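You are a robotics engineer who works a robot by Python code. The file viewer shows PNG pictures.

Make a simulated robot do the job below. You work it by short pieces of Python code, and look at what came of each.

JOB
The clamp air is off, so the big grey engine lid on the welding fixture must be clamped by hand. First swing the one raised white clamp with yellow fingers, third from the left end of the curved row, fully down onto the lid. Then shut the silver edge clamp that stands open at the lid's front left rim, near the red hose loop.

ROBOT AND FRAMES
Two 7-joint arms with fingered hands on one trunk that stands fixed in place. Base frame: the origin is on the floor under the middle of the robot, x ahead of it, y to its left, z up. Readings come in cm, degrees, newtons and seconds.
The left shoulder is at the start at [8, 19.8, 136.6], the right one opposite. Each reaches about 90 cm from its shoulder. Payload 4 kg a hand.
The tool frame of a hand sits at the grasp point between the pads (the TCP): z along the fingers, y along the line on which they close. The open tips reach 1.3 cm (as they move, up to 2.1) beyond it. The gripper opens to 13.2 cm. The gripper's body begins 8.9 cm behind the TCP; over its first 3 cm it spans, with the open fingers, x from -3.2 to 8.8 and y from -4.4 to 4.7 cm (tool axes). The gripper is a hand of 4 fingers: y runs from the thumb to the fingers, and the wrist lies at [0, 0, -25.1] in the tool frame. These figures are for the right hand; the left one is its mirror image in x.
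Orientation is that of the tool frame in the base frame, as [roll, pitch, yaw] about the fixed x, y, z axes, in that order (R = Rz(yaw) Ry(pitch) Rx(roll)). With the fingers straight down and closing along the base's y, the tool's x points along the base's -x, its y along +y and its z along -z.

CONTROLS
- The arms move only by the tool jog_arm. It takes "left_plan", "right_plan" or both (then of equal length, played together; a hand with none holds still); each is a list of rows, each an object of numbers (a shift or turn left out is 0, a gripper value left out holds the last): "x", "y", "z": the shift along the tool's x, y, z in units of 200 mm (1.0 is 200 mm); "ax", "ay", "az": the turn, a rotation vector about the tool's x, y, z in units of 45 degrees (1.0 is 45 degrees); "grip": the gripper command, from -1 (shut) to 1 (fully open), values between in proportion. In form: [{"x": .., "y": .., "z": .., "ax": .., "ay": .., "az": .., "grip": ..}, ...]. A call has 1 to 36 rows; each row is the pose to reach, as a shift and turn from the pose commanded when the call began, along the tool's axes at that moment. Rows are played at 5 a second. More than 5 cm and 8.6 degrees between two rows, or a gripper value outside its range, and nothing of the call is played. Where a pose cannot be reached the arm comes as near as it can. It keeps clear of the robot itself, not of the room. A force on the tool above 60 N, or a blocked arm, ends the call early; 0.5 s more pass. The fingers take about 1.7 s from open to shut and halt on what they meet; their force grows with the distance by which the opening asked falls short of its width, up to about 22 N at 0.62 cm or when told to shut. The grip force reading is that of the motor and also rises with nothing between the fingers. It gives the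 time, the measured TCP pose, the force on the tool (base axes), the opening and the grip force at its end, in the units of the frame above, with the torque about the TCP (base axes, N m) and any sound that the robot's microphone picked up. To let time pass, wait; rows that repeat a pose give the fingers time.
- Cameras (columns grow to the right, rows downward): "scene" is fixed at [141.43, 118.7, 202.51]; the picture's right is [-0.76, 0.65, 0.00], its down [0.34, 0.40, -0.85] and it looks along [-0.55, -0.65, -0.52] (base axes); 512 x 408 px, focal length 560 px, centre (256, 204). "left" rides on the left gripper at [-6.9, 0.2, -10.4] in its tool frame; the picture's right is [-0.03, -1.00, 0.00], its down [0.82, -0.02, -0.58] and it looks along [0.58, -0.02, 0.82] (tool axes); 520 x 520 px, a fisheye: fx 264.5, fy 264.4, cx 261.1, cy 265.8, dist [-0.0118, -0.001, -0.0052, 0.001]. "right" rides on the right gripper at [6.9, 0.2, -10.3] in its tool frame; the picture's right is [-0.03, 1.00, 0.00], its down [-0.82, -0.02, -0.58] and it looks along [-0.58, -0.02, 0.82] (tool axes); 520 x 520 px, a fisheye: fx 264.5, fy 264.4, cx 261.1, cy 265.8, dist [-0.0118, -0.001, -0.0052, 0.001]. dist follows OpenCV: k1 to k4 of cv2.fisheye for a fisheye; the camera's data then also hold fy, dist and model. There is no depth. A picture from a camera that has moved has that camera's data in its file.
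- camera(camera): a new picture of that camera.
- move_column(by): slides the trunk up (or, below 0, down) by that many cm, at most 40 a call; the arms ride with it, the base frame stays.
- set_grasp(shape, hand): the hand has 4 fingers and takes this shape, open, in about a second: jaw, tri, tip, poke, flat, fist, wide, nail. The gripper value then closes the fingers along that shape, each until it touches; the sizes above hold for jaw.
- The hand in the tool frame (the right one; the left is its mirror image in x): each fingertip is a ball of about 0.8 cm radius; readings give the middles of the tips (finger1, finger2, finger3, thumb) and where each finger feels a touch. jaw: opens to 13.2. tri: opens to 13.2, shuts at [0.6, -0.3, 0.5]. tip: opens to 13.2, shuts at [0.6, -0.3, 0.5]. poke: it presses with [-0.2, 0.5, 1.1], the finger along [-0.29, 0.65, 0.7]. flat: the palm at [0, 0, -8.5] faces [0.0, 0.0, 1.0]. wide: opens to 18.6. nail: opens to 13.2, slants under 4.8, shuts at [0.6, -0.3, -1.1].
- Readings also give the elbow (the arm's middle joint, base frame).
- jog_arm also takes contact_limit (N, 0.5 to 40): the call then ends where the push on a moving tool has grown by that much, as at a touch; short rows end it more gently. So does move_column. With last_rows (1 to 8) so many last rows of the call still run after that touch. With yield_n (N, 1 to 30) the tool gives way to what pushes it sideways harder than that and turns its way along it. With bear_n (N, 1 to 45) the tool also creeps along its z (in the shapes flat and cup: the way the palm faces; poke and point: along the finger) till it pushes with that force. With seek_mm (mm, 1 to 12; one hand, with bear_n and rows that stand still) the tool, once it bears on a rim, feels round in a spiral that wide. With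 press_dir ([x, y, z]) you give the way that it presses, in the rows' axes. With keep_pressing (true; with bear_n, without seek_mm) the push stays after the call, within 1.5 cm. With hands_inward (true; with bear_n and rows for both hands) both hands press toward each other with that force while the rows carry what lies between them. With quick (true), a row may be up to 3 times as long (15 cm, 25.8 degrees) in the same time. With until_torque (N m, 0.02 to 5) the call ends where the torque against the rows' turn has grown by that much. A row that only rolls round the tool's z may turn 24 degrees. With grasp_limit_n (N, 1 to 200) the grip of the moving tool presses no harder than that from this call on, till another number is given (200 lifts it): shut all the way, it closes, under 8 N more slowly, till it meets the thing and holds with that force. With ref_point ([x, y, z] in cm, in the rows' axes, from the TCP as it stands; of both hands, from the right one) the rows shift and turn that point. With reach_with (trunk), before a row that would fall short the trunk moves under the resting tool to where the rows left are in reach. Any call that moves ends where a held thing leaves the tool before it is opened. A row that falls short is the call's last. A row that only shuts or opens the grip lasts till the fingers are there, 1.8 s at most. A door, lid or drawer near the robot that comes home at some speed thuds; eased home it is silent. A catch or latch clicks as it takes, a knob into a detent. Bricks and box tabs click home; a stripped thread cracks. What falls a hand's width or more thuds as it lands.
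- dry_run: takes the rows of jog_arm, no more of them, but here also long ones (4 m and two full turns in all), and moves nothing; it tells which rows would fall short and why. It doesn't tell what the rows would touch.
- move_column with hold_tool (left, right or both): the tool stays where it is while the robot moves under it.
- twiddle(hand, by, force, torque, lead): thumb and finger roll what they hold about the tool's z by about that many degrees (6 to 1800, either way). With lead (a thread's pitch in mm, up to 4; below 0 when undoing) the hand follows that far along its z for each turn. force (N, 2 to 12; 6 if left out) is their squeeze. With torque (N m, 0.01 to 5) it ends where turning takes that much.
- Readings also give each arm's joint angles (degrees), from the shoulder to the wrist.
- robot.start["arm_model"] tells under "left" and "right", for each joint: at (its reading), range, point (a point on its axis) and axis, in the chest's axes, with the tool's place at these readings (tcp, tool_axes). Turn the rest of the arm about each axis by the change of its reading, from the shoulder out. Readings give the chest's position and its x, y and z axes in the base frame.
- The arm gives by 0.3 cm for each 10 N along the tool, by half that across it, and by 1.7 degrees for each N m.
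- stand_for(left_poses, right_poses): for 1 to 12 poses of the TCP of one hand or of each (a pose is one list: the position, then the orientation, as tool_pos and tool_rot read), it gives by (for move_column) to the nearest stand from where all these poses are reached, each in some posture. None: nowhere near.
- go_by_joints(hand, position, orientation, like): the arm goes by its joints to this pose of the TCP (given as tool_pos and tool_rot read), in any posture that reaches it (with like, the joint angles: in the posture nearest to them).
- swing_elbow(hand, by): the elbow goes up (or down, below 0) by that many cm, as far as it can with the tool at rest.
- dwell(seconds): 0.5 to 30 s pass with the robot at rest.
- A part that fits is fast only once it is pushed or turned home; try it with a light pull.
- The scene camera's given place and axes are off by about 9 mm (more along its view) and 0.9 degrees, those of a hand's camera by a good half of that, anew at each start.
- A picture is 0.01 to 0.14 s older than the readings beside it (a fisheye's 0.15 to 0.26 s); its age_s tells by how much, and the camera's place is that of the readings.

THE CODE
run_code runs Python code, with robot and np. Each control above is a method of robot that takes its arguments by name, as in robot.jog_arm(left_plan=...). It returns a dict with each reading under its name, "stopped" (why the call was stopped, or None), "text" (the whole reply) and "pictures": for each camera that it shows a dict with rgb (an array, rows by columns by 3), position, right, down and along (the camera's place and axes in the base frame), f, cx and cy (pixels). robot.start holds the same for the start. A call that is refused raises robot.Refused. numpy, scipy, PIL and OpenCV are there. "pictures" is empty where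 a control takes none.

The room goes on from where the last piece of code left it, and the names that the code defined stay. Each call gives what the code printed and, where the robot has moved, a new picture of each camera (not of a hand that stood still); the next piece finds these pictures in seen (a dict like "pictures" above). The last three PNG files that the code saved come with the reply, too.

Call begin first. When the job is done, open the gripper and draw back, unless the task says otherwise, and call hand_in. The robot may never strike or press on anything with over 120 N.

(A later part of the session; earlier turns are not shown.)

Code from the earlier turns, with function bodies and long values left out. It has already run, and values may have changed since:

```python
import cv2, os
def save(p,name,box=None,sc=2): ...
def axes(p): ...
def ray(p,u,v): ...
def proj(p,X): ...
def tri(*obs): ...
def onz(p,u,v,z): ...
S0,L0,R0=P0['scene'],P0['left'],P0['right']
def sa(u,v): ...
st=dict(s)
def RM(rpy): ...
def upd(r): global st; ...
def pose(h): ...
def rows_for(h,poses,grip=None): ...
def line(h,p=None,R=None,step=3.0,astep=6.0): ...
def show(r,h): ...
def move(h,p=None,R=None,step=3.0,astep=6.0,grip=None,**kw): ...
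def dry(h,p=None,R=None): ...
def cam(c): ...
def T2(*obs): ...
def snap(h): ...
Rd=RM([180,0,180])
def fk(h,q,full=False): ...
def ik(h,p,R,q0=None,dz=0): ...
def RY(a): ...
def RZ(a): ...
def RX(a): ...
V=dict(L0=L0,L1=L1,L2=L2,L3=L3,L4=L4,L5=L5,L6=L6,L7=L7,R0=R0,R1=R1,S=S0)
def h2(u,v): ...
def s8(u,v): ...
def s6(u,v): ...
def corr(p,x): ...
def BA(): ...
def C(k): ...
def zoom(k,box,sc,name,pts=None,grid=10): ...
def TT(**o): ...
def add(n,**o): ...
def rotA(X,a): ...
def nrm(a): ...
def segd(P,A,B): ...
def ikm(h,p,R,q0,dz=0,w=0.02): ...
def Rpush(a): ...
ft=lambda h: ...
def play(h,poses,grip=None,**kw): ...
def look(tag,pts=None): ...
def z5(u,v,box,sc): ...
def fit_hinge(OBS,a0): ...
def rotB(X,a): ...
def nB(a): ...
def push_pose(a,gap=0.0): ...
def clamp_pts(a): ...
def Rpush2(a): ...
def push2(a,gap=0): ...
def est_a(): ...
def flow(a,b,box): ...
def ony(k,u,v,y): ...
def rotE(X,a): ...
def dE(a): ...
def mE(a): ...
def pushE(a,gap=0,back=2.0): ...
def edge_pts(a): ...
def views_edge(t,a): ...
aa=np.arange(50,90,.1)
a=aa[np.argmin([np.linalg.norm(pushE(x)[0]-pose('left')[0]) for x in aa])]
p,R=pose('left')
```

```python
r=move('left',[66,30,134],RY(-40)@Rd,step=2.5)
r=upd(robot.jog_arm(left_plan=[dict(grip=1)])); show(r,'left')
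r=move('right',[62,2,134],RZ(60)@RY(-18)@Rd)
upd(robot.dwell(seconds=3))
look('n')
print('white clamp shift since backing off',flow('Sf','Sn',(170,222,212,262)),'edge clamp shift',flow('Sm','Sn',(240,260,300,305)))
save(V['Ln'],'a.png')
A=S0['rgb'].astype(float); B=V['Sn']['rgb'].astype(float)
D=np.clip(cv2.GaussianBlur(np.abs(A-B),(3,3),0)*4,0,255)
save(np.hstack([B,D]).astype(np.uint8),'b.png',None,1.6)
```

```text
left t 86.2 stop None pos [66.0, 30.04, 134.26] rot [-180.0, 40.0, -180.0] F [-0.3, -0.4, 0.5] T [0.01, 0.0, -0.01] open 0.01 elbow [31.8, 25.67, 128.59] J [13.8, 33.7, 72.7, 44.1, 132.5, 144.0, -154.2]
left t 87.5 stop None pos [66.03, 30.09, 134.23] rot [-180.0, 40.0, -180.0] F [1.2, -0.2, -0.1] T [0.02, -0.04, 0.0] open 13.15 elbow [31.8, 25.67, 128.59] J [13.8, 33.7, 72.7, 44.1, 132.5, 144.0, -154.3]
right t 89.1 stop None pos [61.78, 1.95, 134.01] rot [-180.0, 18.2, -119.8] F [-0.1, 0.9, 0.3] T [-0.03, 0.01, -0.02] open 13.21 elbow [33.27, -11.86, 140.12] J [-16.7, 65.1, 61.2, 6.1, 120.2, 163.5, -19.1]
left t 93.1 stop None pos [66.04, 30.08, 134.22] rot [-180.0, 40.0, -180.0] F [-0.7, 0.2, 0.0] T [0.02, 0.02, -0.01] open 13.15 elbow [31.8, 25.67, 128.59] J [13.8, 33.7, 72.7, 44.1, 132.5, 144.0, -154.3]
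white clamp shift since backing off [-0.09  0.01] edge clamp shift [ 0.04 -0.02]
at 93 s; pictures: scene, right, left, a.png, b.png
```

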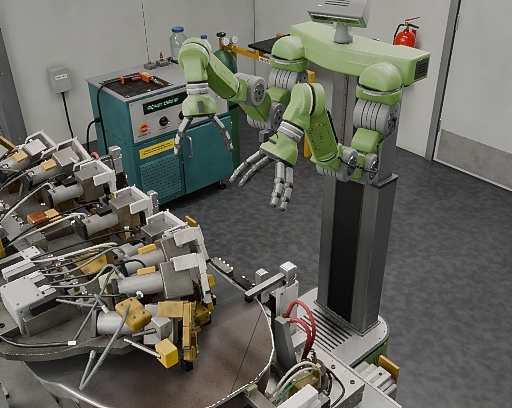

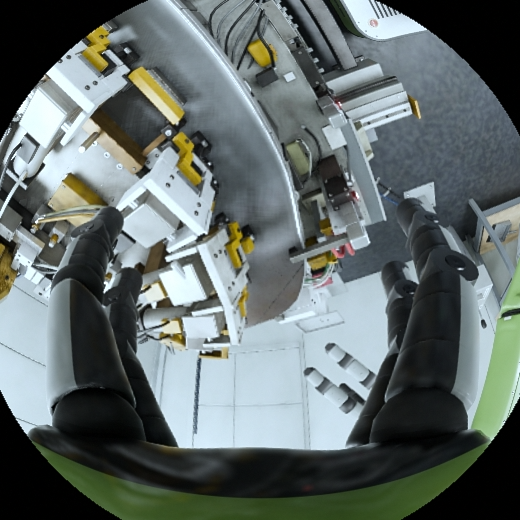

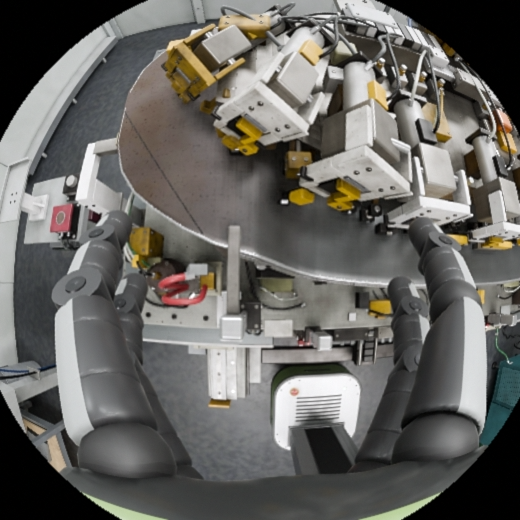

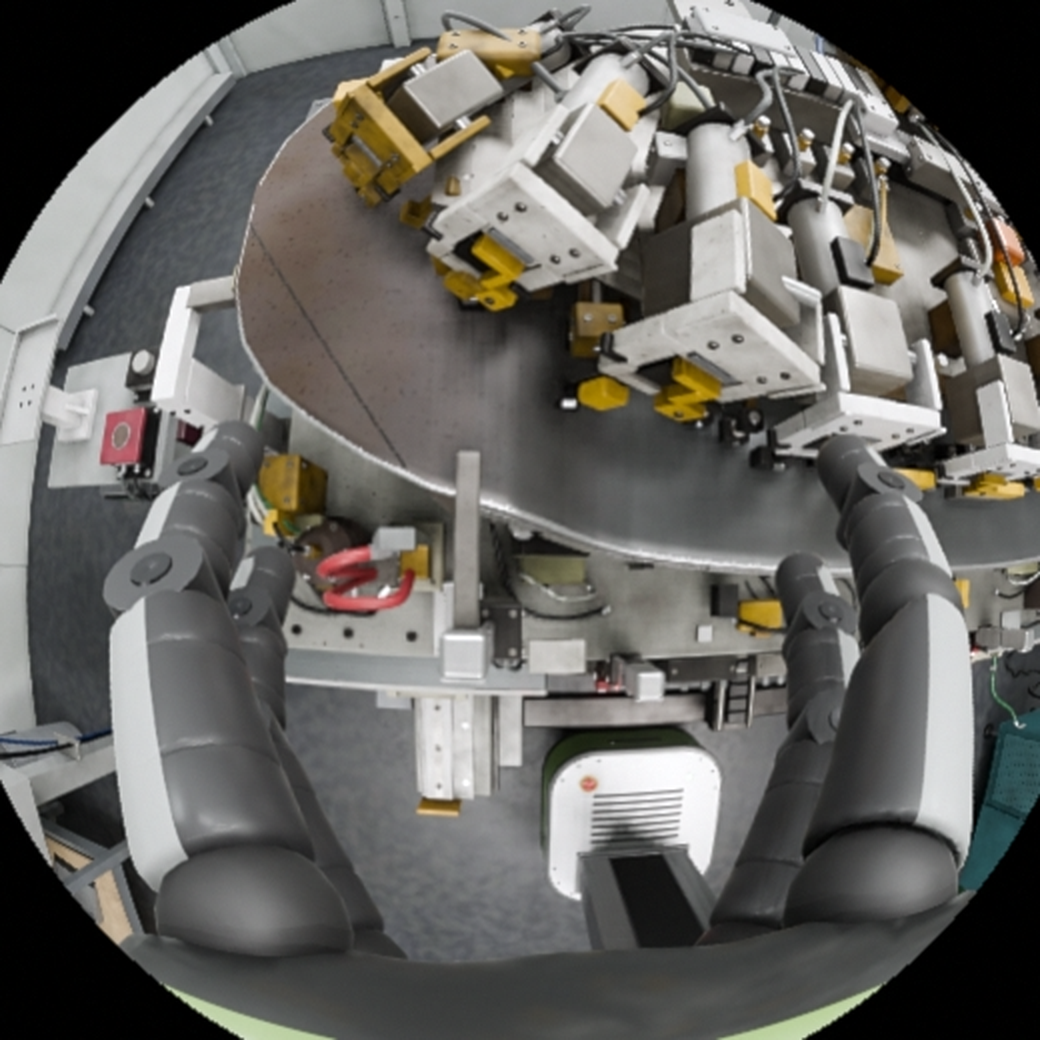

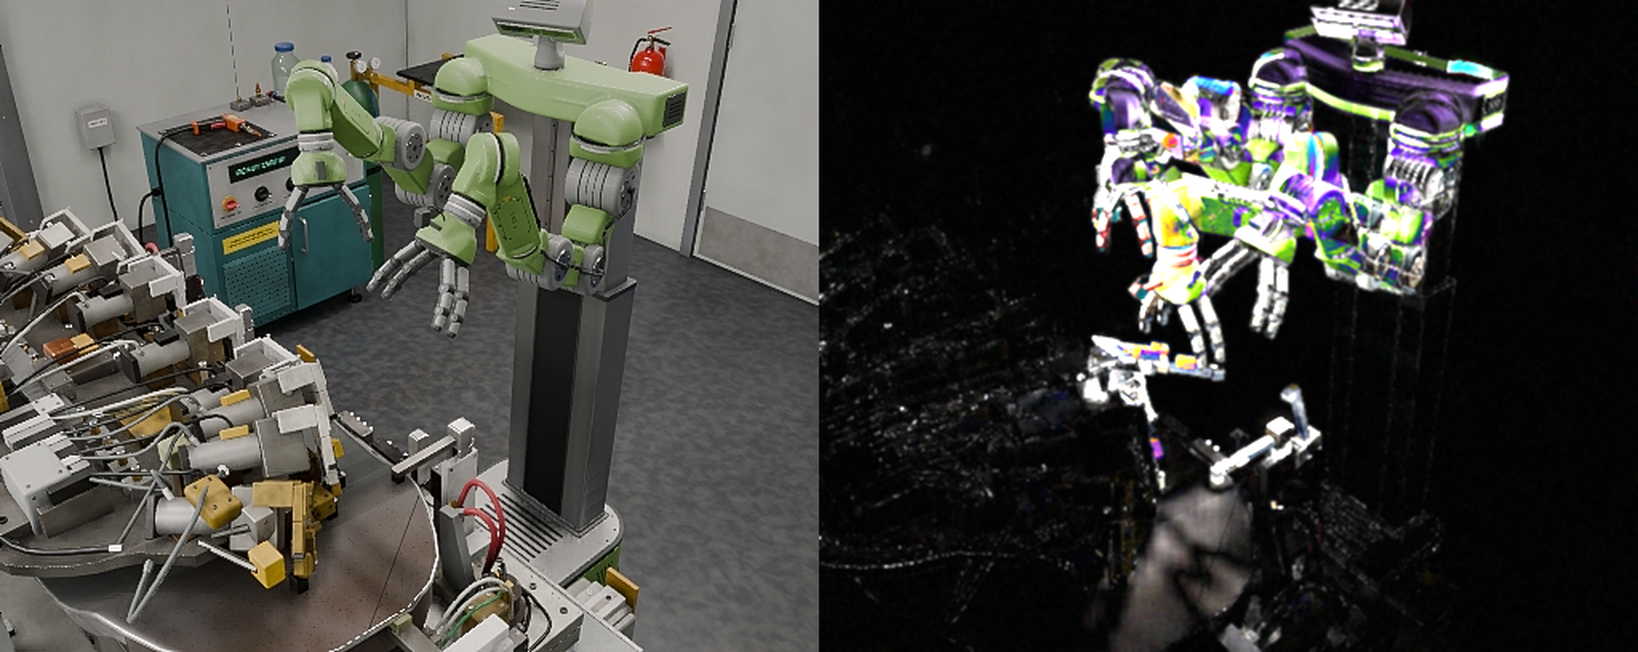

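Request:
hand_in()

```text
Handed in.
```

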